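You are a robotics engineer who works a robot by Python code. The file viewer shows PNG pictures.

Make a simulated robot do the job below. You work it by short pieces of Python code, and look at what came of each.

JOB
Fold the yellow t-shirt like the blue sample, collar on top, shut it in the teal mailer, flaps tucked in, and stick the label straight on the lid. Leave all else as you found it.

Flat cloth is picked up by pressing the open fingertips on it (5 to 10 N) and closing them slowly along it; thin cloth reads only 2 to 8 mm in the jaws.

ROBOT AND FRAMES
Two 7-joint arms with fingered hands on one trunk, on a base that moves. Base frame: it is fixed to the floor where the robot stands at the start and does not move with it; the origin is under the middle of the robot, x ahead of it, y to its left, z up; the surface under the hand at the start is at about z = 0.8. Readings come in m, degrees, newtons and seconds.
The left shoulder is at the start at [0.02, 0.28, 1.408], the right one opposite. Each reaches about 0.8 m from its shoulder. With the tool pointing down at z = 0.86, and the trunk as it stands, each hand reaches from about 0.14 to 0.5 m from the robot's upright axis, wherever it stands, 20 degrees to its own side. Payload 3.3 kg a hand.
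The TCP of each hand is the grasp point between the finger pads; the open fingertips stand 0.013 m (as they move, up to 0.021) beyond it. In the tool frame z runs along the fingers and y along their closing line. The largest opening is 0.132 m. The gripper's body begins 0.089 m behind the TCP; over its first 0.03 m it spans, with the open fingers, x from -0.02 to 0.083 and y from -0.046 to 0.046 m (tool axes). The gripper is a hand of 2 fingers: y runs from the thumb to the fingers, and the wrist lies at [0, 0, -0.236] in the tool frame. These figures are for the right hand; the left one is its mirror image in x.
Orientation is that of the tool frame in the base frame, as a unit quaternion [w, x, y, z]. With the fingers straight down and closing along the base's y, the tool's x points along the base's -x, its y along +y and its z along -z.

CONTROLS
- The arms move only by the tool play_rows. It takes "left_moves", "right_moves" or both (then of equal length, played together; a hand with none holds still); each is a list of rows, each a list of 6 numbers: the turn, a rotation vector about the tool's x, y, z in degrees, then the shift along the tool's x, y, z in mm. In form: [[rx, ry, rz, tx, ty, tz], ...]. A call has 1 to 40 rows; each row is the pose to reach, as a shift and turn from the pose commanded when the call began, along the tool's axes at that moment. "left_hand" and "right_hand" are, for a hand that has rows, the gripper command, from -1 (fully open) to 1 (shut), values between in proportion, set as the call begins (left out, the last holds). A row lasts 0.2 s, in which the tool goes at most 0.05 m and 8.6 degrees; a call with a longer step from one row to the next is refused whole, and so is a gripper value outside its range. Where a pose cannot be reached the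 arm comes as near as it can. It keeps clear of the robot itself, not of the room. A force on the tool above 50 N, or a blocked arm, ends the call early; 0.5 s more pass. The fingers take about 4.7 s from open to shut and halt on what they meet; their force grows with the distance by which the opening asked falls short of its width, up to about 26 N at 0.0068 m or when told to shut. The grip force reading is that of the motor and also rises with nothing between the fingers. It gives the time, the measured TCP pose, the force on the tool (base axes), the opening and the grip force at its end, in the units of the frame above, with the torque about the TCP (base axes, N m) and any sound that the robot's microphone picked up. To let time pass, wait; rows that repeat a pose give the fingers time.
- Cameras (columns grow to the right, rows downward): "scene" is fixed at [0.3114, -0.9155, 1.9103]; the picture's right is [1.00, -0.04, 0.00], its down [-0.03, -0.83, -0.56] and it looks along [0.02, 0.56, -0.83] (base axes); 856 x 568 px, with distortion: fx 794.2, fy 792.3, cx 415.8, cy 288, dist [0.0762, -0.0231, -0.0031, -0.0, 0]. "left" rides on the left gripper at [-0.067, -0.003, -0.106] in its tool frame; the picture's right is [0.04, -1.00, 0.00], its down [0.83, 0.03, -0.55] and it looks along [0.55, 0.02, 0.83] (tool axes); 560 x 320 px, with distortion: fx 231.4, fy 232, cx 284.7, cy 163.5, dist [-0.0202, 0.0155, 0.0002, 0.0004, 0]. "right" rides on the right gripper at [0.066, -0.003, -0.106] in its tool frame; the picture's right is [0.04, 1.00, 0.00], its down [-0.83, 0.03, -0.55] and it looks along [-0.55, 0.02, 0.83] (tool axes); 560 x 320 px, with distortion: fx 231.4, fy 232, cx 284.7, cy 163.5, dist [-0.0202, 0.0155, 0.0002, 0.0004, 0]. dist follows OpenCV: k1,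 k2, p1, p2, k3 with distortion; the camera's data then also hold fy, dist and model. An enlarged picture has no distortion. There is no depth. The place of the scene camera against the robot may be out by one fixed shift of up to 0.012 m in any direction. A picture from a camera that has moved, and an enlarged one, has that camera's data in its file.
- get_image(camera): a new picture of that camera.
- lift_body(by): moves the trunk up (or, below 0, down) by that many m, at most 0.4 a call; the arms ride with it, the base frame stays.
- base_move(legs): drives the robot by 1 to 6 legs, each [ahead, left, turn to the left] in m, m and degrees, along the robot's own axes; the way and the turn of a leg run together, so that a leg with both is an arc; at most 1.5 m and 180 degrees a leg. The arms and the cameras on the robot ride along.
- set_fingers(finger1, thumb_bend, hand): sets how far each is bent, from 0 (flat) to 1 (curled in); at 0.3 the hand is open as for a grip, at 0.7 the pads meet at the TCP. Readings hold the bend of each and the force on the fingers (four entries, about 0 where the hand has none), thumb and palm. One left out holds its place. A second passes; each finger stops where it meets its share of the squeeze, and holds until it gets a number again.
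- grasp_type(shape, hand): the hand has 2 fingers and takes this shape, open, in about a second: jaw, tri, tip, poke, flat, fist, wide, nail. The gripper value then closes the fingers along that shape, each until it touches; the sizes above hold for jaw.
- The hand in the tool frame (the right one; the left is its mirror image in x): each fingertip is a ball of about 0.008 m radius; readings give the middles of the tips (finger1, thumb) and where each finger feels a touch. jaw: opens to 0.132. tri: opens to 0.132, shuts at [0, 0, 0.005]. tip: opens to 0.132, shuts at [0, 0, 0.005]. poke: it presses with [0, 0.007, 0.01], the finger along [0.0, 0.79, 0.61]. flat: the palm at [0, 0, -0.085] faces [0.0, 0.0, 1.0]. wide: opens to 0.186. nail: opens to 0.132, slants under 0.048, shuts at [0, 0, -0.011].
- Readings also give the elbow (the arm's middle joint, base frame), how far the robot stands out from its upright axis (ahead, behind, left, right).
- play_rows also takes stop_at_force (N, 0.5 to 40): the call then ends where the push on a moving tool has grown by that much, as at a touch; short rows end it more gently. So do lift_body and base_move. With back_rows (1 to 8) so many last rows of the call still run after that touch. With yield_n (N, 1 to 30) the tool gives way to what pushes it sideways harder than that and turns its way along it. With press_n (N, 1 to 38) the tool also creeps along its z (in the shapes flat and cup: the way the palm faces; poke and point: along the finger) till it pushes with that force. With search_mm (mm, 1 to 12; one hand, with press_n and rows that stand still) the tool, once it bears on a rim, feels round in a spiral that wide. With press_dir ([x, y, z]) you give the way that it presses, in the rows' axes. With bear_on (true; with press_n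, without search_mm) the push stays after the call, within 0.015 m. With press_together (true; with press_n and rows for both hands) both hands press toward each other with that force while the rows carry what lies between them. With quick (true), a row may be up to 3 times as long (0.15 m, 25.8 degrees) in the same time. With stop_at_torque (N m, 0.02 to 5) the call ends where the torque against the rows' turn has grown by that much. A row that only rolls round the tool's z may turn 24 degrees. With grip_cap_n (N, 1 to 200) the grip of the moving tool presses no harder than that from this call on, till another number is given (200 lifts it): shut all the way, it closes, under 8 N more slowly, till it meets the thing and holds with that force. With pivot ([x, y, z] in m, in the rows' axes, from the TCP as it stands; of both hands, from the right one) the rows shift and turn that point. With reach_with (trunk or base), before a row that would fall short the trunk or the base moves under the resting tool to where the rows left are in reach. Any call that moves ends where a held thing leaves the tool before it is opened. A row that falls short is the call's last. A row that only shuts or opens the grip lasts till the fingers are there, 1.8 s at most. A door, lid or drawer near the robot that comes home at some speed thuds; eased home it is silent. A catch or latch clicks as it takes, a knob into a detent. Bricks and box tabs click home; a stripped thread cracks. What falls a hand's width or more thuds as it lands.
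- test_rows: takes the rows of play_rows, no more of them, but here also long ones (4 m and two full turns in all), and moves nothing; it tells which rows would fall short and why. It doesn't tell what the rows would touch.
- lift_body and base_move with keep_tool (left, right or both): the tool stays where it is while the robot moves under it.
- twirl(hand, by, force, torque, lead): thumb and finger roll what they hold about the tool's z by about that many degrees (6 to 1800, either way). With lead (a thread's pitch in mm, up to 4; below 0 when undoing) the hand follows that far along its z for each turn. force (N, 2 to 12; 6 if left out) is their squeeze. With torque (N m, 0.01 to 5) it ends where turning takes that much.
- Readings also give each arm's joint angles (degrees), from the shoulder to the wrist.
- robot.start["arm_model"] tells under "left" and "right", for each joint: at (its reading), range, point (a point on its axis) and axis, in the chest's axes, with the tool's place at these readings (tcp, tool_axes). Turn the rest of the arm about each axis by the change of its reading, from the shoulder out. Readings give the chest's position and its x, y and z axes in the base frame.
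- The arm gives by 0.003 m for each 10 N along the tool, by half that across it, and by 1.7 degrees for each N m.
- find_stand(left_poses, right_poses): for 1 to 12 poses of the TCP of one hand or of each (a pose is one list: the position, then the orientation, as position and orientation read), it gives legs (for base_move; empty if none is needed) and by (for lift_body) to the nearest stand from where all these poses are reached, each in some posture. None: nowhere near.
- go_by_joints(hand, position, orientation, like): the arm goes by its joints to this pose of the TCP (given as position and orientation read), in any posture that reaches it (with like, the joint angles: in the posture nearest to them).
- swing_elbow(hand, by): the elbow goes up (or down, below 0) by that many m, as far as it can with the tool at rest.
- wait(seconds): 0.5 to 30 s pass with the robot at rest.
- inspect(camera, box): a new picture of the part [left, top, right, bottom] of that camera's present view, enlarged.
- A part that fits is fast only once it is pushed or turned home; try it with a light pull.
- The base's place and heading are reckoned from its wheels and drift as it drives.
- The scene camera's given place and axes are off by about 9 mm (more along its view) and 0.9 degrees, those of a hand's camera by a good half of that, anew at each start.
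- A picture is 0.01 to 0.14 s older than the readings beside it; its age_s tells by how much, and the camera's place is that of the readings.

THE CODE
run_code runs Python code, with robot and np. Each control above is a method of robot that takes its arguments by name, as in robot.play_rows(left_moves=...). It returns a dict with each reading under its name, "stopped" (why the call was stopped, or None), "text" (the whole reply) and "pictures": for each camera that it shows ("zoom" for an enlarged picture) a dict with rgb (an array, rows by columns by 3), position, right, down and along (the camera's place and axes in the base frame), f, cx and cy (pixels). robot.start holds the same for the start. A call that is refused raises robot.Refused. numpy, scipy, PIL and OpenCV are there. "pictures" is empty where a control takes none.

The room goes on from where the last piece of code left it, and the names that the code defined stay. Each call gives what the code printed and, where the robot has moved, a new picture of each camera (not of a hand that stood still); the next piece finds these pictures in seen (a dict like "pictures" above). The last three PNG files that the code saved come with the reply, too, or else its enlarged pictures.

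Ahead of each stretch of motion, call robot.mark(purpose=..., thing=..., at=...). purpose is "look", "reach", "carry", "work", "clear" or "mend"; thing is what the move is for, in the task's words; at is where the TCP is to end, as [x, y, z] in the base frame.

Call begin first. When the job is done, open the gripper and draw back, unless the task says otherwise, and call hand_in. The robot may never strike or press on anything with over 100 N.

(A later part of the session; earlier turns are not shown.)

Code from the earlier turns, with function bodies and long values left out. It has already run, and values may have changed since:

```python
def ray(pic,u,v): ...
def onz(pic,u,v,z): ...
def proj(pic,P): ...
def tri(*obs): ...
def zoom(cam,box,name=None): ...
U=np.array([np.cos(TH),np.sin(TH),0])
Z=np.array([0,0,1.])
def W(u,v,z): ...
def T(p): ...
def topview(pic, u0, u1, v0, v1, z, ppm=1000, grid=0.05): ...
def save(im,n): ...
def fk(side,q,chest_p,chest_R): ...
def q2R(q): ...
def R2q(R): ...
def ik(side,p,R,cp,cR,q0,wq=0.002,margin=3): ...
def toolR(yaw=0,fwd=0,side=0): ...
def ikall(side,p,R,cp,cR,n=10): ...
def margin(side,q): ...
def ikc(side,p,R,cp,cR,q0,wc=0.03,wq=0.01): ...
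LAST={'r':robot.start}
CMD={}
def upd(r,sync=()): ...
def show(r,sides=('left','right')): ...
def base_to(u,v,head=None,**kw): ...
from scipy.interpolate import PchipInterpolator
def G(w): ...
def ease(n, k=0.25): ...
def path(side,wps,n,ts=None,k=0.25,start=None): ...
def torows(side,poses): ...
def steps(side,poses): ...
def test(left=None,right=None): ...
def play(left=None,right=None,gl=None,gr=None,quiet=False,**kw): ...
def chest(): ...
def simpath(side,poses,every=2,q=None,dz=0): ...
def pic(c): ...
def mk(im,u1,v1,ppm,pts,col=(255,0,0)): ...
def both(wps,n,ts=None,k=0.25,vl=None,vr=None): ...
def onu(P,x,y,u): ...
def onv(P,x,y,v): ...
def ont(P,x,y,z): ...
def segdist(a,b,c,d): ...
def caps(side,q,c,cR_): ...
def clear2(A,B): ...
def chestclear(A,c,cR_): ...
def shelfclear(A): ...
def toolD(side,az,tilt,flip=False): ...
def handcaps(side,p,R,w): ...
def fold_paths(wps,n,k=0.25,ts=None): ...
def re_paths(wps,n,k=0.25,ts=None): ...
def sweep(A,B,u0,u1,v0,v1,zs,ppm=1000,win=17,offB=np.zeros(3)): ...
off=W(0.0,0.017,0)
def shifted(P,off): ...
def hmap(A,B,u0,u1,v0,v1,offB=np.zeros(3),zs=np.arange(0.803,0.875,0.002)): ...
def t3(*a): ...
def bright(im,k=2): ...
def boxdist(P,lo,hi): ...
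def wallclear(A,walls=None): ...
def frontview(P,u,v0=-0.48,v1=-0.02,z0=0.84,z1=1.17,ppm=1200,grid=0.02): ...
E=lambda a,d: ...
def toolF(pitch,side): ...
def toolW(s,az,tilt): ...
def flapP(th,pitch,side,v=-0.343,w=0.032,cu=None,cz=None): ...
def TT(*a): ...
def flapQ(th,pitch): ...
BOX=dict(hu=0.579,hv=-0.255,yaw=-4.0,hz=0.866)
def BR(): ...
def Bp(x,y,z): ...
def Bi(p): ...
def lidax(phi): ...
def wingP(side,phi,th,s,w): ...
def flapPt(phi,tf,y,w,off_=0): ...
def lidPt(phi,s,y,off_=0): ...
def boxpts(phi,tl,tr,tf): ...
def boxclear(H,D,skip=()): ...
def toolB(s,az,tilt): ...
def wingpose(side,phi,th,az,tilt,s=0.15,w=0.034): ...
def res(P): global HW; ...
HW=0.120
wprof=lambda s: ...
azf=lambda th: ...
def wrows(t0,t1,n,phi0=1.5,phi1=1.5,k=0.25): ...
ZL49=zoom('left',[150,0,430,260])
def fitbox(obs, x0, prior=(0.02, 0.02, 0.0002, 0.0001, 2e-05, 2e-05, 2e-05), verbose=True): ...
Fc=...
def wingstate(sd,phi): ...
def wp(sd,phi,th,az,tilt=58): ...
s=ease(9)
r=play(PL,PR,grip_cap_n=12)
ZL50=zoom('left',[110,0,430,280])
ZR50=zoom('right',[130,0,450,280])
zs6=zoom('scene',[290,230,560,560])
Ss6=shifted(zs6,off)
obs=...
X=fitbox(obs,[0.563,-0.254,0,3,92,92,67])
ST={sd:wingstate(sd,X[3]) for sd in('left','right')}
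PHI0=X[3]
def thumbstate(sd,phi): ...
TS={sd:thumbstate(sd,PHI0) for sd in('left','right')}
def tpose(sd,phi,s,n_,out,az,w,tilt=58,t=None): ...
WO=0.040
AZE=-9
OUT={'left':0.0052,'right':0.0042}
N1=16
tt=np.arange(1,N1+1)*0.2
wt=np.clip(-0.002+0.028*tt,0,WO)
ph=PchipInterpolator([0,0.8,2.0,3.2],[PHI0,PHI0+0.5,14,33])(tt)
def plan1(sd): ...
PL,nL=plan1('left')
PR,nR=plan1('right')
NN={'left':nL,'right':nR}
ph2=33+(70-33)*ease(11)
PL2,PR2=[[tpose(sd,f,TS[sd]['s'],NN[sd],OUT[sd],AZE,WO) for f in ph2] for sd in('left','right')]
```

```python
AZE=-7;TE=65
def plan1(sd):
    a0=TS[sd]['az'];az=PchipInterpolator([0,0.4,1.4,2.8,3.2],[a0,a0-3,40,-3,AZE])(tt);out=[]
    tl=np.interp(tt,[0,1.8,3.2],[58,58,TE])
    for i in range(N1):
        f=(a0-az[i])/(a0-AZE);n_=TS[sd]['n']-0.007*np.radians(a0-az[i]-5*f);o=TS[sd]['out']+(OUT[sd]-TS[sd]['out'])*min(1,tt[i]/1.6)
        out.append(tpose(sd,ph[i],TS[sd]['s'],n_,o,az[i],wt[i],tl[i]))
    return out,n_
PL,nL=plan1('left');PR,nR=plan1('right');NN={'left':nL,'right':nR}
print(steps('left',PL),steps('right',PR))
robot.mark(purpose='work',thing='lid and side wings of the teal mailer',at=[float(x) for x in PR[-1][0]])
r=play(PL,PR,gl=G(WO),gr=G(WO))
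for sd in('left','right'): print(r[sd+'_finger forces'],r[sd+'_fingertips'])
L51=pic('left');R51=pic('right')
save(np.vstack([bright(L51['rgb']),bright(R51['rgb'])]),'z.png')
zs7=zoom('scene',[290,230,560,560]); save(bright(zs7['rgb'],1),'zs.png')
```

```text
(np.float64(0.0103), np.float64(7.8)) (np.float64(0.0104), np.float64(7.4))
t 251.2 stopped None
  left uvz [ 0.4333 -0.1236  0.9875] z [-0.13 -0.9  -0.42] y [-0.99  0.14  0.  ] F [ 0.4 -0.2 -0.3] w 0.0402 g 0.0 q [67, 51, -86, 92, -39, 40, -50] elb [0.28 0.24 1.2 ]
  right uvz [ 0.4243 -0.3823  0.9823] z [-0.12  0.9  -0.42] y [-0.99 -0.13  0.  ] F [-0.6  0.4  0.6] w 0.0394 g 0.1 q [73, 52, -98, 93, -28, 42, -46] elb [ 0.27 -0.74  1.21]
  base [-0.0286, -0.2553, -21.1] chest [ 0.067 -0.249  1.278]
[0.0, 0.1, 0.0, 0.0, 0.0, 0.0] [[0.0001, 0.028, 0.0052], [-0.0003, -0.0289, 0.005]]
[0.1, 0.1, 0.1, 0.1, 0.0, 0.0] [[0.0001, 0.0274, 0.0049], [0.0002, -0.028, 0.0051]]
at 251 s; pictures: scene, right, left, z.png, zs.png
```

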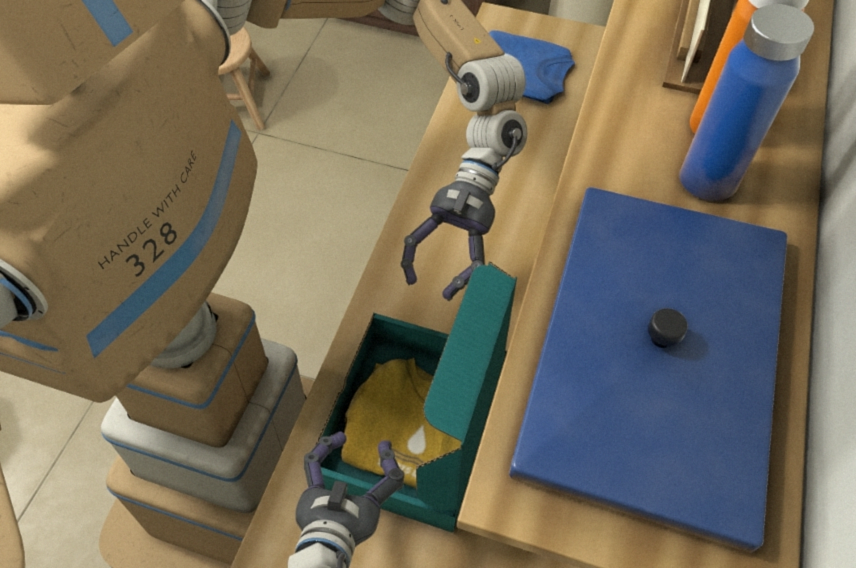

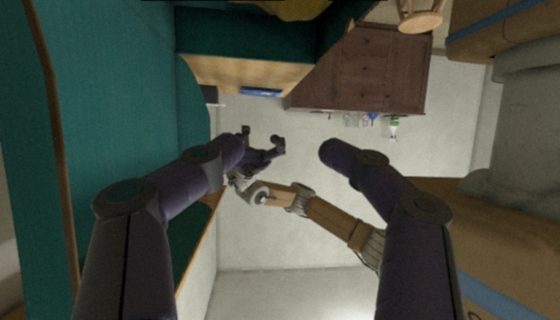

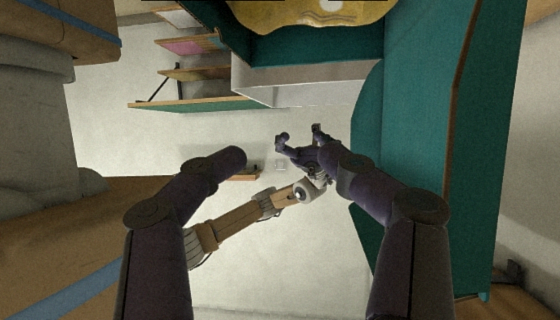

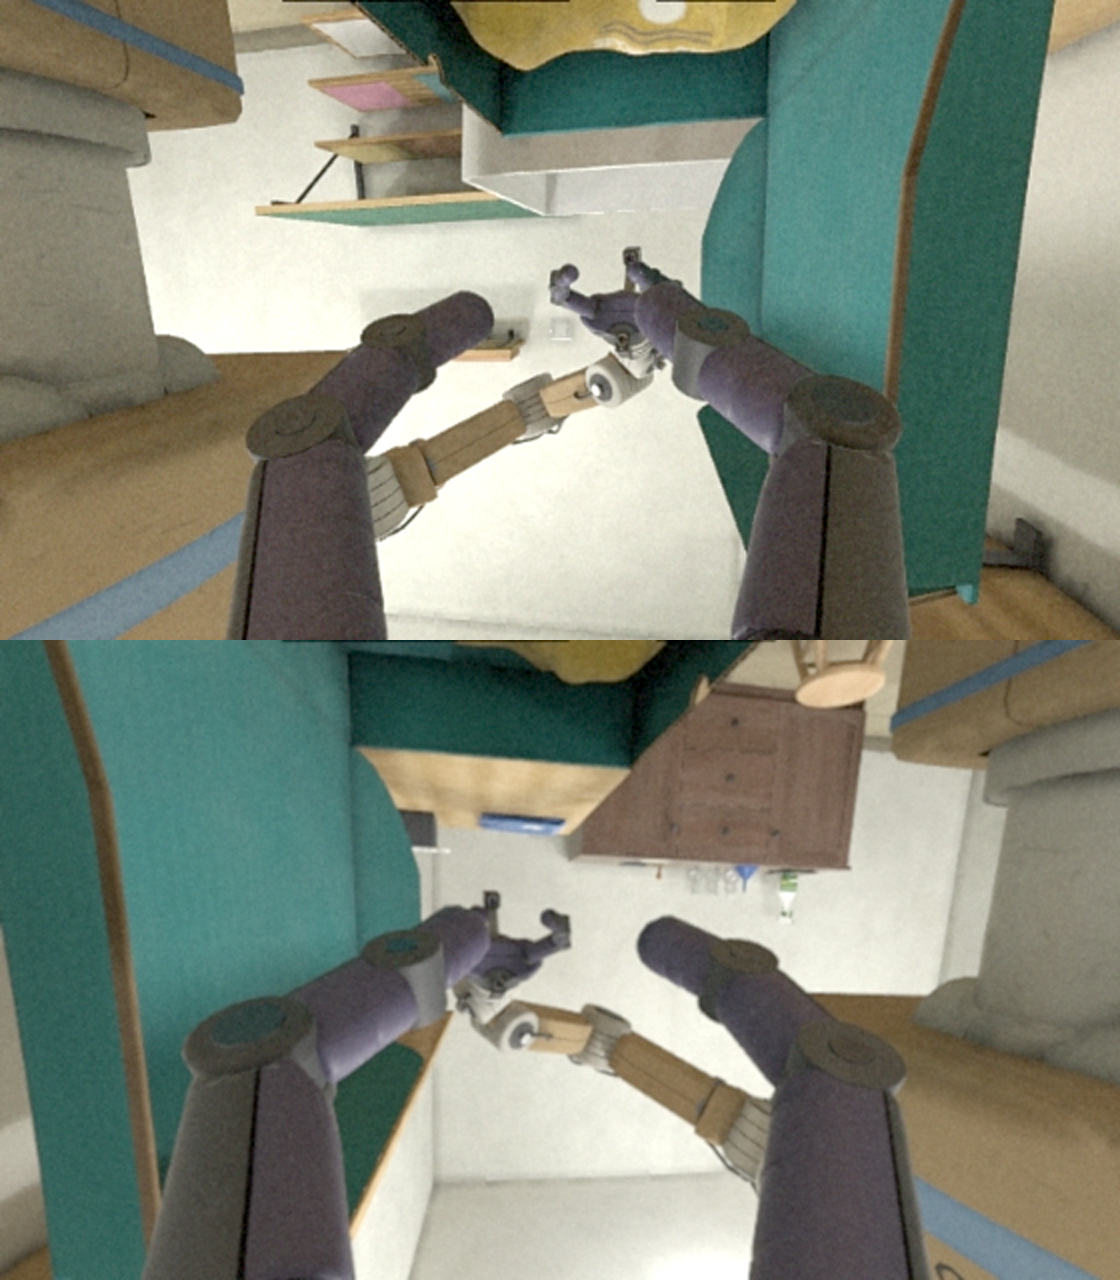

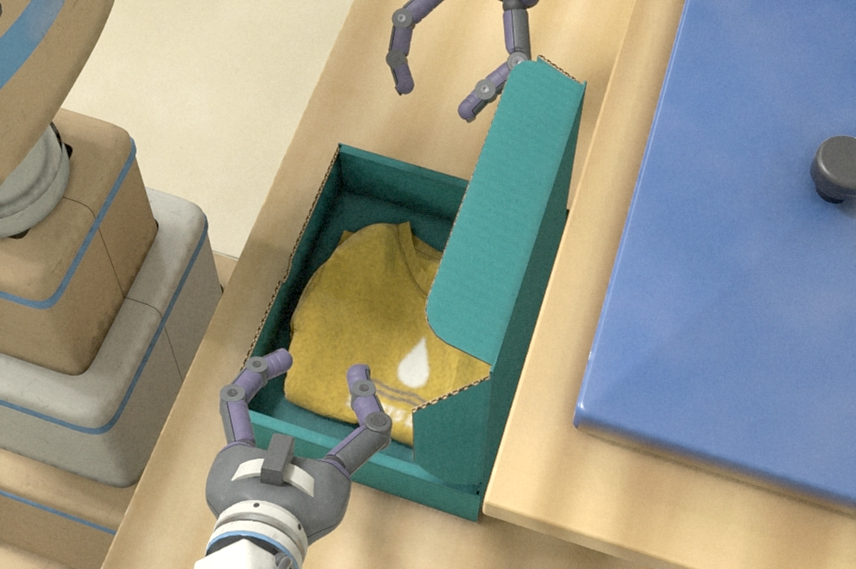

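```python
Ss7=shifted(zs7,off)
obs=[(L51,966/2,600/2,Fc['crL'],1),(L51,911/2,172/2,Fc['wkL'],1),(L51,766/2,118/2,Fc['hR'],0.5),(L51,701/2,262/2,Fc['wkR'],0.5),(L51,500/2,133/2,Fc['FR'],0.5),
(R51,98/2,(785-640)/2,Fc['wkR'],1),(R51,352/2,(745-640)/2,Fc['hL'],0.5),(R51,417/2,(880-640)/2,Fc['wkL'],0.5),(R51,632/2,(766-640)/2,Fc['FL'],0.5),
(Ss7,340,145,Fc['FL'],0.3),(Ss7,413,409,Fc['wcR'],0.4),(Ss7,539,57,Fc['wcL'],0.4),(Ss7,586,83,Fc['crL'],0.4),(Ss7,492,366,Fc['crR'],0.4)]
X=fitbox(obs,[0.555,-0.255,0,3,50,50,67])
upd(LAST['r'],('left','right'))
D=boxpts(X[3],X[4],X[5],67)
for sd in('left','right'): print(boxclear(handcaps(sd,*CMD[sd],0.04),D))
```

```text
fit [ 0.5531 -0.2616 -1.1437  2.6939 52.8626 46.764  67.    ]
  resid mm [ 0.6  7.1  3.4  7.7  1.3 12.3  3.6  3.1  1.2  0.8  4.   2.6  3.   4. ]
{'lid': (0.054, 't3'), 'flap': (0.08, 't3'), 'wl': (0.0, 't2'), 'wr': (0.253, 't1'), 'walls': (0.109, 'f1')}
{'lid': (0.048, 't3'), 'flap': (0.08, 't3'), 'wl': (0.243, 't1'), 'wr': (0.0, 't3'), 'walls': (0.104, 'f1')}
at 251 s; pictures: none, as the robot has not moved
```

```python
Bsave=dict(BOX)
def onwing(pc,x,y,sd,phi,th):
    o,d=ray(pc,x,y);a=wingP(sd,phi,th,0,0);es=wingP(sd,phi,th,1,0)-a;ew=wingP(sd,phi,th,0,1)-a;n=np.cross(es,ew)
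    p=o+d*((a-o)@n)/(d@n);return np.array([(p-a)@es,(p-a)@ew]).round(4)
BOX.update(hu=0.5631,hv=-0.2539,yaw=-0.34)
print([onwing(ZL49,x/2,y/2,'right',0.64,50.3) for x,y in[(140,121),(118,129),(100,146),(82,170),(62,210),(48,245),(36,281),(42,457),(160,487)]])
BOX.update(hu=0.5622,hv=-0.2554,yaw=-0.70)
print([onwing(ZR50,x/2,(y-636)/2,'left',3.87,99.9) for x,y in[(920,718),(940,722),(960,738),(978,762),(1003,805),(1024,853),(1026,1068),(915,1098)]])
BOX.update(Bsave)
print([onwing(L51,x/2,y/2,'right',X[3],X[5]) for x,y in[(762,120),(745,135),(728,165),(712,210),(701,262)]],onwing(L51,911/2,172/2,'left',X[3],X[4]),onwing(R51,98/2,145/2,'right',X[3],X[5]))
```

```text
[array([0.0095, 0.0053]), array([0.0145, 0.0156]), array([0.0239, 0.0241]), array([0.0368, 0.0326]), array([0.0578, 0.0423]), array([0.0758, 0.0491]), array([0.0942, 0.055 ]), array([0.184 , 0.0561]), array([0.2031, 0.0036])]
[array([0.0064, 0.0092]), array([0.014, 0.019]), array([0.0268, 0.0281]), array([0.0422, 0.0356]), array([0.0663, 0.0452]), array([0.0902, 0.0526]), array([0.1824, 0.0513]), array([0.2016, 0.0027])]
[array([0.0082, 0.0099]), array([0.0166, 0.0233]), array([0.0373, 0.0368]), array([0.0719, 0.0494]), array([0.1153, 0.0576])] [0.0937 0.0593] [0.0872 0.0533]
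at 251 s; pictures: none, as the robot has not moved
```

```python
wprof=lambda s:np.interp(s,[0.005,0.008,0.014,0.025,0.04,0.06,0.076,0.092,0.183,0.203],[0,0.008,0.017,0.026,0.034,0.043,0.049,0.054,0.054,0.003])
D60=boxpts(59,92,92,67)
for s_ in(0.125,0.14,0.155):
  for tilt in(74,81,88):
    for az in(58,68):
        p,R=wingpose('right',59,92,az,tilt,s_,0.038)
        H=handcaps('right',p,R,0.003)
        o=boxclear(H,D60,skip=[('f1','wr'),('t1','wr')])
        tb=min((round(float(min(a[0][2],a[1][2])-a[2]-0.8),3),k) for k,a in H.items())
        print(s_,tilt,az,'flap',o['flap'],'wr',o['wr'],'walls',o['walls'],'table',tb)
c,cR=chest()
for du,dz in((0,0),(-0.05,0),(-0.1,0),(-0.1,-0.1),(-0.05,-0.1)):
    cc=c+du*U+dz*Z;print('du,dz',du,dz)
    for sd in('left','right'):
        q=np.array(LAST['r'][sd+'_joint angles'],float)
        P=path(sd,[wingpose(sd,3,50,52,55,0.135,0.038),wingpose(sd,5,92,62,55,0.135,0.038),wingpose(sd,30,92,62,70,0.135,0.038),wingpose(sd,59,92,62,85,0.135,0.038)],20,ts=[1,2,3,4],k=0)
        for i,(p,R) in enumerate(P):
            q,e,a=ikc(sd,p,R,cc,cR,q)
            if i in(4,9,19): print('   ',sd,i,q.round().astype(int),'err %.3f %.1f'%(e,a),'elb',T(fk(sd,q,cc,cR)[2][3]).round(2),'chest %.3f %s'%chestclear(caps(sd,q,cc,cR),cc,cR))
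```

```text
0.125 74 58 flap (0.012, 'f3') wr (0.004, 'f2') walls (0.022, 't1') table (0.044, 'cam')
0.125 74 68 flap (0.001, 'palm') wr (0.009, 'f2') walls (0.022, 't1') table (0.044, 'cam')
0.125 81 58 flap (0.02, 'f3') wr (0.004, 'f2') walls (0.022, 't1') table (0.029, 'cam')
0.125 81 68 flap (0.011, 'palm') wr (0.009, 'f2') walls (0.017, 'cam') table (0.029, 'cam')
0.125 88 58 flap (0.029, 'f3') wr (0.004, 'f2') walls (0.02, 'f3') table (0.014, 'cam')
0.125 88 68 flap (0.022, 'palm') wr (0.009, 'f2') walls (0.013, 'cam') table (0.014, 'cam')
0.14 74 58 flap (0.002, 'f3') wr (0.004, 'f2') walls (0.029, 't1') table (0.052, 'cam')
0.14 74 68 flap (-0.001, 'f3') wr (0.009, 'f2') walls (0.029, 't1') table (0.052, 'cam')
0.14 81 58 flap (0.011, 'f3') wr (0.004, 'f2') walls (0.029, 't1') table (0.036, 'cam')
0.14 81 68 flap (0.01, 'f3') wr (0.009, 'f2') walls (0.027, 'cam') table (0.036, 'cam')
0.14 88 58 flap (0.02, 'f3') wr (0.004, 'f2') walls (0.027, 'f3') table (0.022, 'cam')
0.14 88 68 flap (0.019, 'f3') wr (0.009, 'f2') walls (0.022, 'cam') table (0.022, 'cam')
0.155 74 58 flap (-0.003, 'f3') wr (0.004, 'f2') walls (0.037, 't1') table (0.06, 'cam')
0.155 74 68 flap (-0.003, 'f3') wr (0.009, 'f2') walls (0.037, 't1') table (0.06, 'cam')
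0.155 81 58 flap (0.005, 'f3') wr (0.004, 'f2') walls (0.037, 't1') table (0.044, 'cam')
0.155 81 68 flap (0.005, 'f3') wr (0.009, 'f2') walls (0.037, 't1') table (0.044, 'cam')
0.155 88 58 flap (0.012, 'f3') wr (0.004, 'f2') walls (0.035, 'f3') table (0.029, 'cam')
0.155 88 68 flap (0.012, 'f3') wr (0.009, 'f2') walls (0.033, 'cam') table (0.029, 'cam')
du,dz 0 0
    left 4 [ 59  52 -77 123 -28 -37  -3] err 0.000 0.0 elb [0.26 0.25 1.18] chest 0.128 w6
    left 9 [ 57  43 -77 128 -33 -59   8] err 0.000 0.0 elb [0.28 0.21 1.15] chest 0.077 w6
    left 19 [ 12  36 -91 103  58  -2 -65] err 0.000 0.0 elb [0.13 0.18 1.03] chest 0.045 w6
    right 4 [ 68  57 -90 125 -19 -35  -3] err 0.000 0.0 elb [ 0.25 -0.76  1.21] chest 0.130 w6
    right 9 [ 66  48 -90 130 -23 -57   8] err 0.000 0.0 elb [ 0.28 -0.72  1.19] chest 0.076 w6
    right 19 [ 10  38 -91 103  60  -1 -63] err 0.000 0.0 elb [ 0.12 -0.69  1.04] chest 0.050 w6
du,dz -0.05 0
    left 4 [ 62  48 -76 111 -30 -30  -5] err 0.000 0.0 elb [0.23 0.23 1.18] chest 0.173 w6
    left 9 [ 60  40 -76 117 -32 -50   5] err 0.000 0.0 elb [0.25 0.2  1.16] chest 0.125 w6
    left 19 [ 20  35 -92  97  56  -6 -57] err 0.000 0.0 elb [0.12 0.18 1.04] chest 0.058 w6
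    right 4 [ 70  52 -88 113 -22 -28  -2] err 0.000 0.0 elb [ 0.22 -0.74  1.21] chest 0.173 w6
    right 9 [ 68  45 -88 119 -25 -49   8] err 0.000 0.0 elb [ 0.24 -0.71  1.19] chest 0.123 w6
    right 19 [ 22  37 -97  97  60  -6 -54] err 0.000 0.0 elb [ 0.12 -0.68  1.05] chest 0.061 w6
du,dz -0.1 0
    left 4 [ 66  42 -77  98 -30 -22  -8] err 0.000 0.0 elb [0.2  0.21 1.19] chest 0.218 w6
    left 9 [ 64  37 -77 105 -30 -42   2] err 0.000 0.0 elb [0.21 0.19 1.17] chest 0.174 w6
    left 19 [ 28  33 -93  90  52  -8 -48] err 0.000 0.0 elb [0.1  0.17 1.05] chest 0.080 w6
    right 4 [ 72  46 -87 100 -24 -21  -4] err 0.000 0.0 elb [ 0.19 -0.72  1.21] chest 0.216 w6
    right 9 [ 70  41 -87 107 -26 -41   6] err 0.000 0.0 elb [ 0.2 -0.7  1.2] chest 0.172 w6
    right 19 [  31   34 -101   90   58  -10  -45] err 0.000 0.0 elb [ 0.11 -0.67  1.06] chest 0.084 w6
du,dz -0.1 -0.1
    left 4 [ 81  43 -75 103 -45 -20   8] err 0.000 0.0 elb [0.22 0.21 1.15] chest 0.216 w6
    left 9 [ 83  36 -77 110 -53 -37  26] err 0.000 0.0 elb [0.24 0.18 1.15] chest 0.172 w6
    left 19 [ 34  41 -91 115  49 -23 -57] err 0.000 0.0 elb [0.12 0.2  0.98] chest 0.058 w6
    right 4 [ 88  48 -86 106 -39 -17  12] err 0.000 0.0 elb [ 0.2  -0.72  1.17] chest 0.213 w6
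    right 9 [ 90  40 -87 113 -47 -35  30] err 0.000 0.0 elb [ 0.22 -0.7   1.18] chest 0.169 w6
    right 19 [  39   43 -100  115   56  -23  -55] err 0.000 0.0 elb [ 0.12 -0.71  1.  ] chest 0.060 w6
du,dz -0.05 -0.1
    left 4 [ 80  48 -74 117 -48 -26  16] err 0.000 0.0 elb [0.25 0.23 1.15] chest 0.172 w6
    left 9 [ 86  38 -79 123 -60 -42  41] err 0.000 0.0 elb [0.28 0.19 1.16] chest 0.124 w6
    left 19 [ 18  42 -81 123  49 -19 -70] err 0.000 0.0 elb [0.11 0.21 0.95] chest 0.024 w6
    right 4 [ 88  53 -86 120 -41 -24  18] err 0.000 0.0 elb [ 0.23 -0.74  1.17] chest 0.172 w6
    right 9 [ 90  43 -86 125 -55 -41  41] err 0.000 0.0 elb [ 0.26 -0.7   1.18] chest 0.122 w6
    right 19 [ 20  45 -86 124  53 -18 -69] err 0.000 0.0 elb [ 0.11 -0.71  0.97] chest 0.028 w6
at 251 s; pictures: none, as the robot has not moved
```

```python
SW,WW=0.132,0.038
def lowrows(sd,n=14,p0=5,p1=59,t0=58,t1=80,az=61,th=92): return [wingpose(sd,p0+(p1-p0)*x,th,az,t0+(t1-t0)*x,SW,WW) for x in ease(n)]
for du in(0,-0.07):
    cc=c+du*U;print('du',du)
    for sd in('right',):
        q=np.array(LAST['r'][sd+'_joint angles'],float)
        P=path(sd,[wingpose(sd,3,50,52,58,SW,WW),wingpose(sd,5,92,61,58,SW,WW)],10,ts=[1,2],k=0)+lowrows(sd)
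        for i,(p,R) in enumerate(P):
            q,e,a=ikc(sd,p,R,cc,cR,q)
            if i>=9: print('   ',sd,i,q.round().astype(int),'err %.3f %.1f'%(e,a),'elb',T(fk(sd,q,cc,cR)[2][3]).round(2),'chest %.3f %s'%chestclear(caps(sd,q,cc,cR),cc,cR))
PP=[path(sd,[wingpose(sd,3,50,52,58,SW,WW),wingpose(sd,5,92,61,58,SW,WW)],16,ts=[1,2],k=0)+lowrows(sd) for sd in('left','right')]
r_=test(*PP)
for (p,R),f in zip(lowrows('right'),5+54*ease(14)):
    o=boxclear(handcaps('right',p,R,0.003),boxpts(f,92,92,67),skip=[('f1','wr'),('t1','wr')]);print(round(f),o['flap'],o['wr'],o['walls'])
```

```text
du 0
    right 9 [ 59  50 -90 129  -5 -55 -10] err 0.000 0.0 elb [ 0.26 -0.73  1.17] chest 0.075 w6
    right 10 [ 57  50 -91 130  -1 -56 -14] err 0.000 0.0 elb [ 0.25 -0.73  1.16] chest 0.071 w6
    right 11 [ 53  51 -91 131   8 -55 -23] err 0.000 0.0 elb [ 0.24 -0.73  1.15] chest 0.065 w6
    right 12 [ 48  50 -92 131  21 -54 -36] err 0.000 0.0 elb [ 0.23 -0.73  1.14] chest 0.055 w6
    right 13 [ 42  50 -93 131  33 -51 -48] err 0.000 0.0 elb [ 0.22 -0.73  1.12] chest 0.045 w6
    right 14 [ 37  49 -94 131  41 -47 -56] err 0.000 0.0 elb [ 0.21 -0.73  1.11] chest 0.037 w6
    right 15 [ 34  48 -95 130  47 -42 -61] err 0.000 0.0 elb [ 0.2  -0.72  1.1 ] chest 0.030 w6
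    right 16 [ 31  47 -97 128  52 -37 -65] err 0.000 0.0 elb [ 0.19 -0.72  1.09] chest 0.024 w6
    right 17 [ 29  46 -99 126  55 -32 -66] err 0.000 0.0 elb [ 0.18 -0.72  1.08] chest 0.020 w6
    right 18 [  27   45 -100  123   58  -27  -67] err 0.000 0.0 elb [ 0.17 -0.71  1.08] chest 0.017 w6
    right 19 [  24   44 -100  120   59  -22  -66] err 0.000 0.0 elb [ 0.17 -0.71  1.07] chest 0.016 w6
    right 20 [ 21  43 -99 116  60 -17 -66] err 0.000 0.0 elb [ 0.16 -0.71  1.06] chest 0.021 w6
    right 21 [ 18  42 -98 112  60 -13 -65] err 0.000 0.0 elb [ 0.15 -0.7   1.06] chest 0.028 w6
    right 22 [ 17  41 -97 110  59 -10 -64] err 0.000 0.0 elb [ 0.14 -0.7   1.05] chest 0.035 w6
    right 23 [ 16  41 -96 108  59  -9 -64] err 0.000 0.0 elb [ 0.14 -0.7   1.05] chest 0.038 w6
du -0.07
    right 9 [ 64  45 -87 114 -16 -44  -2] err 0.000 0.0 elb [ 0.21 -0.71  1.18] chest 0.140 w6
    right 10 [ 63  45 -87 115 -13 -45  -4] err 0.000 0.0 elb [ 0.21 -0.71  1.18] chest 0.137 w6
    right 11 [ 61  46 -88 116  -8 -46  -8] err 0.000 0.0 elb [ 0.2  -0.72  1.17] chest 0.129 w6
    right 12 [ 58  47 -90 117   0 -46 -15] err 0.000 0.0 elb [ 0.2  -0.72  1.16] chest 0.119 w6
    right 13 [ 55  47 -91 118  10 -45 -23] err 0.000 0.0 elb [ 0.19 -0.72  1.15] chest 0.107 w6
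    right 14 [ 51  47 -93 119  19 -44 -31] err 0.000 0.0 elb [ 0.18 -0.72  1.14] chest 0.097 w6
    right 15 [ 47  47 -94 118  27 -41 -37] err 0.000 0.0 elb [ 0.17 -0.72  1.13] chest 0.087 w6
    right 16 [ 43  46 -95 117  34 -38 -43] err 0.000 0.0 elb [ 0.16 -0.72  1.11] chest 0.078 w6
    right 17 [ 40  45 -96 116  39 -34 -47] err 0.000 0.0 elb [ 0.15 -0.71  1.1 ] chest 0.070 w6
    right 18 [ 37  44 -97 113  44 -30 -49] err 0.000 0.0 elb [ 0.14 -0.71  1.09] chest 0.063 w6
    right 19 [ 35  43 -98 111  47 -26 -51] err 0.000 0.0 elb [ 0.14 -0.71  1.09] chest 0.058 w6
    right 20 [ 32  42 -98 107  50 -22 -52] err 0.000 0.0 elb [ 0.13 -0.7   1.08] chest 0.057 w6
    right 21 [ 30  40 -99 104  52 -18 -51] err 0.000 0.0 elb [ 0.13 -0.69  1.07] chest 0.059 w6
    right 22 [ 29  39 -99 101  54 -15 -51] err 0.000 0.0 elb [ 0.12 -0.69  1.06] chest 0.062 w6
    right 23 [ 29  39 -99 100  54 -14 -51] err 0.000 0.0 elb [ 0.12 -0.69  1.06] chest 0.064 w6
L steps (np.float64(0.0167), np.float64(7.4))
R steps (np.float64(0.0182), np.float64(7.6))
every row is in reach
left fingertips at the last pose, as now bent (base frame): [[0.325, -0.297, 0.901], [0.37, -0.261, 0.901]]
right fingertips at the last pose, as now bent (base frame): [[0.258, -0.472, 0.902], [0.265, -0.527, 0.902]]
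6 (0.059, 'palm') (0.009, 'f2') (0.117, 'cam')
9 (0.056, 'palm') (0.008, 'f2') (0.112, 'cam')
13 (0.053, 'palm') (0.008, 'f2') (0.104, 'cam')
18 (0.049, 'palm') (0.007, 'f2') (0.095, 'cam')
23 (0.045, 'palm') (0.007, 'f2') (0.085, 'cam')
27 (0.041, 'palm') (0.007, 'f2') (0.074, 'cam')
32 (0.037, 'palm') (0.006, 'f2') (0.063, 'cam')
37 (0.033, 'palm') (0.006, 'f2') (0.053, 'cam')
41 (0.03, 'f3') (0.006, 'f2') (0.044, 'cam')
46 (0.025, 'f3') (0.005, 'f2') (0.037, 'cam')
51 (0.021, 'f3') (0.005, 'f2') (0.033, 'cam')
55 (0.017, 'f3') (0.005, 'f2') (0.031, 'cam')
58 (0.014, 'f3') (0.006, 'f2') (0.028, 't1')
59 (0.013, 'f3') (0.005, 'f2') (0.025, 't1')
at 251 s; pictures: scene
```

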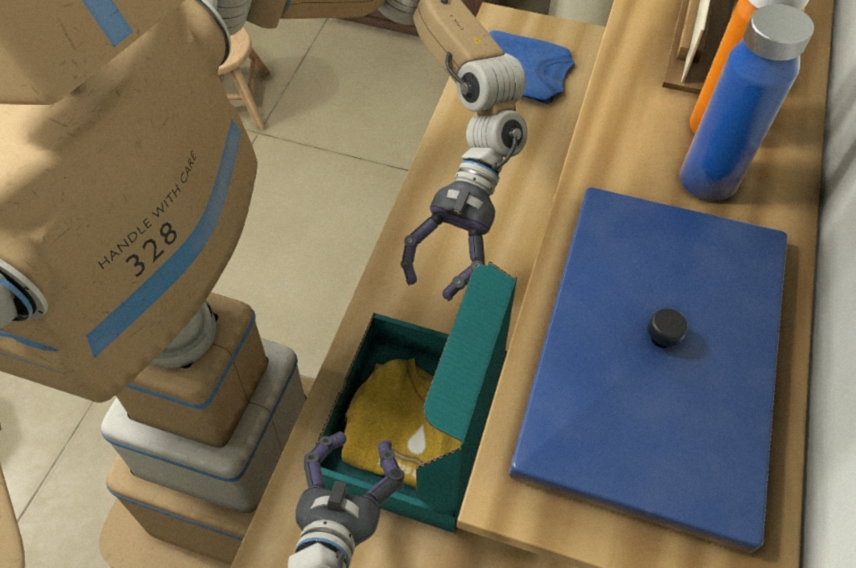

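```python
robot.mark(purpose='mend',thing='side wings of the teal mailer',at=[float(x) for x in CMD['right'][0]-0.08*U])
r=robot.base_move(legs=[[-0.08,-0.005,0]]);upd(r,('left','right'));show(r)
thw={'left':X[4],'right':X[5]}
pre={sd:wingpose(sd,X[3],thw[sd],54,58,SW,0.082) for sd in('left','right')}
PP={sd:path(sd,[pre[sd]],11) for sd in pre}
D=boxpts(X[3],X[4],X[5],67)
for sd in pre: print(steps(sd,PP[sd]),[min(v[0] for v in boxclear(handcaps(sd,p,R,0.04),D).values()) for p,R in PP[sd]])
```

```text
t 252.7 stopped None
  left uvz [ 0.3516 -0.1277  0.9883] z [-0.13 -0.9  -0.43] y [-0.99  0.14  0.  ] F [0.5 0.1 0. ] w 0.0402 g 0.0 q [67, 51, -85, 92, -39, 39, -50] elb [0.2  0.23 1.2 ]
  right uvz [ 0.3427 -0.3868  0.9831] z [-0.11  0.9  -0.42] y [-0.99 -0.12  0.  ] F [-0.5  0.4  0.9] w 0.0394 g 0.0 q [73, 52, -98, 94, -28, 41, -45] elb [ 0.19 -0.75  1.21]
  base [-0.105, -0.2306, -21.0] chest [-0.015 -0.253  1.278]
(np.float64(0.0151), np.float64(6.8)) [0.071, 0.066, 0.061, 0.056, 0.048, 0.043, 0.036, 0.029, 0.027, 0.028, 0.029]
(np.float64(0.0164), np.float64(7.0)) [0.077, 0.07, 0.063, 0.059, 0.05, 0.044, 0.037, 0.029, 0.027, 0.03, 0.027]
at 253 s; pictures: scene, right, left
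```

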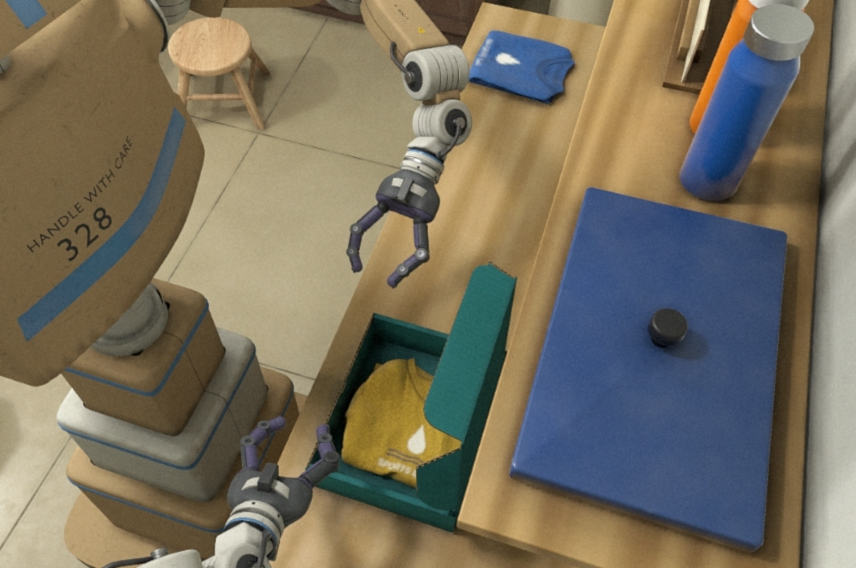

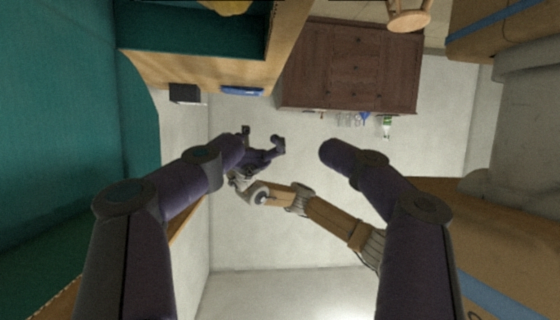

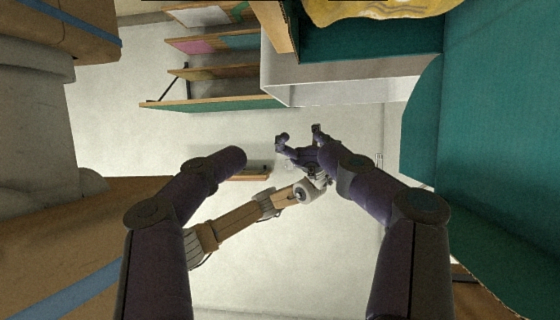

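```python
robot.mark(purpose='mend',thing='side wings of the teal mailer',at=[float(x) for x in pre['right'][0]])
r=play(PP['left'],PP['right'],gl=G(0.034),gr=G(0.034))
ZL52=zoom('left',[60,0,400,300]);ZR52=zoom('right',[160,0,500,300])
save(np.vstack([bright(ZL52['rgb']),bright(ZR52['rgb'])]),'z.png')
```

```text
t 255.3 stopped None
  left uvz [ 0.4829 -0.0885  0.9971] z [ 0.68 -0.51 -0.53] y [-0.61 -0.8  -0.  ] F [-0.4 -0.3  0.1] w 0.0359 g 0.1 q [55, 54, -73, 114, -21, -28, -12] elb [0.17 0.25 1.17]
  right uvz [ 0.4815 -0.439   0.9975] z [ 0.7   0.48 -0.53] y [-0.57  0.82 -0.  ] F [-0.5 -0.4  0.3] w 0.0343 g 0.0 q [66, 57, -88, 115, -14, -28, -8] elb [ 0.16 -0.76  1.2 ]
  base [-0.1049, -0.2306, -21.0] chest [-0.014 -0.253  1.278]
at 255 s; pictures: scene, right, left, z.png
```

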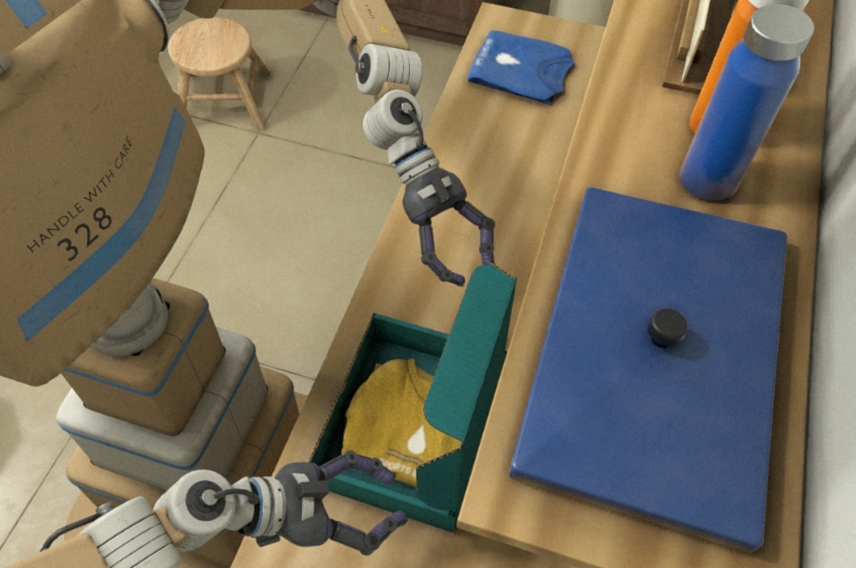

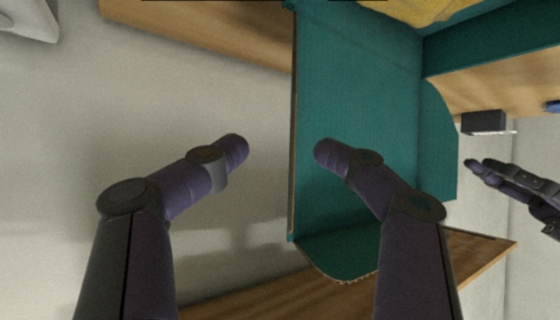

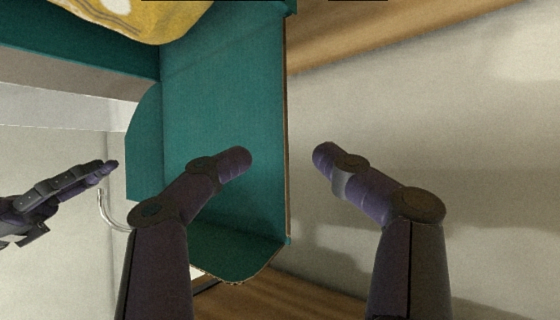

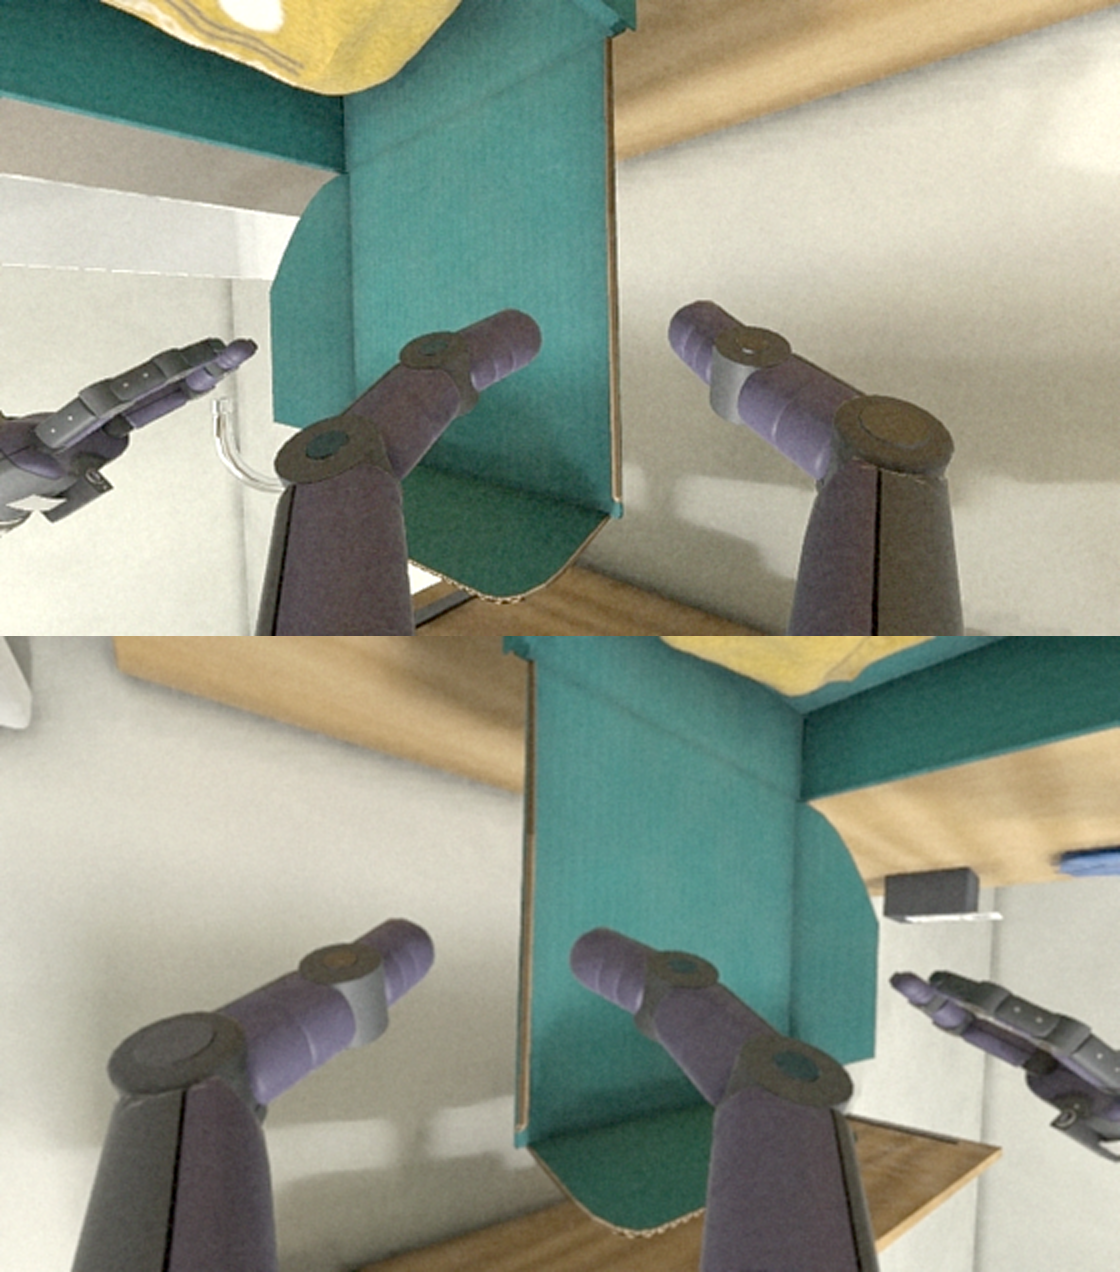

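```python
Fc['wkL']=lambda P:wingP('left',P[3],P[4],0.092,0.054);Fc['wkR']=lambda P:wingP('right',P[3],P[5],0.092,0.054)
Fc['wcL']=lambda P:wingP('left',P[3],P[4],0.183,0.054);Fc['wcR']=lambda P:wingP('right',P[3],P[5],0.183,0.054)
obs=[(ZL52,617/2,499/2,Fc['wcL'],1),(ZL52,617/2,516/2,Fc['crL'],1),(ZL52,612/2,34/2,Fc['hL'],0.7),(ZL52,347/2,174/2,Fc['hR'],0.5),(ZL52,271/2,293/2,Fc['wkR'],0.5),(ZL52,274/2,421/2,Fc['wcR'],0.5),
(ZR52,522/2,492/2,Fc['wcR'],1),(ZR52,521/2,509/2,Fc['crR'],1),(ZR52,530/2,20/2,Fc['hR'],0.7),(ZR52,803/2,165/2,Fc['hL'],0.5),(ZR52,878/2,290/2,Fc['wkL'],0.5),(ZR52,874/2,421/2,Fc['wcL'],0.5)]
X=fitbox(obs,X)
```

```text
fit [ 0.5492 -0.2618 -0.0897 -0.0107 51.9643 52.4955 67.    ]
  resid mm [0.2 0.9 3.2 1.4 1.  0.7 0.1 1.9 5.5 1.9 0.1 0.8]
at 255 s; pictures: none, as the robot has not moved
```

```python
Fc['BL']=lambda P:Bp(0.002,0.135,0.866);Fc['BR']=lambda P:Bp(0.002,-0.135,0.866)
obs[2]=(ZL52,635/2,29/2,Fc['BL'],0.7);obs[8]=(ZR52,504/2,15/2,Fc['BR'],0.7)
X=fitbox(obs,X)
upd(LAST['r'],('left','right'))
thw={'left':X[4],'right':X[5]}
g={sd:wingpose(sd,X[3],thw[sd],55,58,SW,0.039) for sd in pre}
print([T(g[sd][0]) for sd in g])
robot.mark(purpose='reach',thing='side wings of the teal mailer',at=[float(x) for x in g['right'][0]])
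r=play(path('left',[g['left']],5),path('right',[g['right']],5),gl=G(0.02),gr=G(0.02))
r=play([CMD['left']]*2,[CMD['right']]*2,gl=1,gr=1,grip_cap_n=14)
for sd in('left','right'): print(r[sd+'_finger forces'],r[sd+'_fingertips'])
ZL53=zoom('left',[60,0,400,300]);ZR53=zoom('right',[160,0,500,300])
save(np.vstack([bright(ZL53['rgb']),bright(ZR53['rgb'])]),'z.png')
```

```text
fit [ 0.55   -0.2619 -0.0648  0.2354 51.8473 52.7712 67.    ]
  resid mm [0.4 0.8 4.  1.3 0.9 0.7 0.1 2.  0.5 2.3 0.1 0.8]
[array([ 0.5158, -0.1156,  1.0003]), array([ 0.5151, -0.4077,  1.0003])]
t 256.8 stopped None
  left uvz [ 0.5159 -0.1161  0.9999] z [ 0.69 -0.49 -0.53] y [-0.57 -0.82  0.  ] F [-0.   0.1  0.2] w 0.0207 g 0.0 q [59, 46, -74, 107, -24, -31, -9] elb [0.2  0.22 1.17]
  right uvz [ 0.5154 -0.4071  1.0002] z [ 0.69  0.49 -0.53] y [-0.58  0.82 -0.  ] F [-0.6 -0.5  0.6] w 0.0203 g 0.1 q [68, 48, -86, 106, -18, -27, -6] elb [ 0.2  -0.73  1.2 ]
  base [-0.1049, -0.2306, -21.0] chest [-0.014 -0.253  1.277]
t 258.3 stopped None
  left uvz [ 0.516  -0.1158  0.9995] z [ 0.69 -0.49 -0.53] y [-0.57 -0.82  0.  ] F [0.1 0.4 0.2] w 0.0004 g 13.7 q [59, 46, -74, 107, -24, -31, -9] elb [0.2  0.22 1.17]
  right uvz [ 0.5156 -0.4071  0.9999] z [ 0.69  0.49 -0.53] y [-0.58  0.82  0.  ] F [-0.3 -0.5  0.6] w 0.0 g 14.1 q [68, 48, -86, 106, -18, -27, -6] elb [ 0.2  -0.73  1.2 ]
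  base [-0.1049, -0.2306, -21.0] chest [-0.014 -0.253  1.277]
[12.2, 0.0, 0.1, 0.0, 12.4, 0.0] [[-0.0006, 0.0058, 0.0047], [-0.0004, -0.0083, 0.0035]]
[12.8, 0.1, 0.1, 0.0, 12.9, 0.0] [[-0.0005, 0.0071, 0.0054], [0.001, -0.0071, 0.0038]]
at 258 s; pictures: scene, right, left, z.png
```

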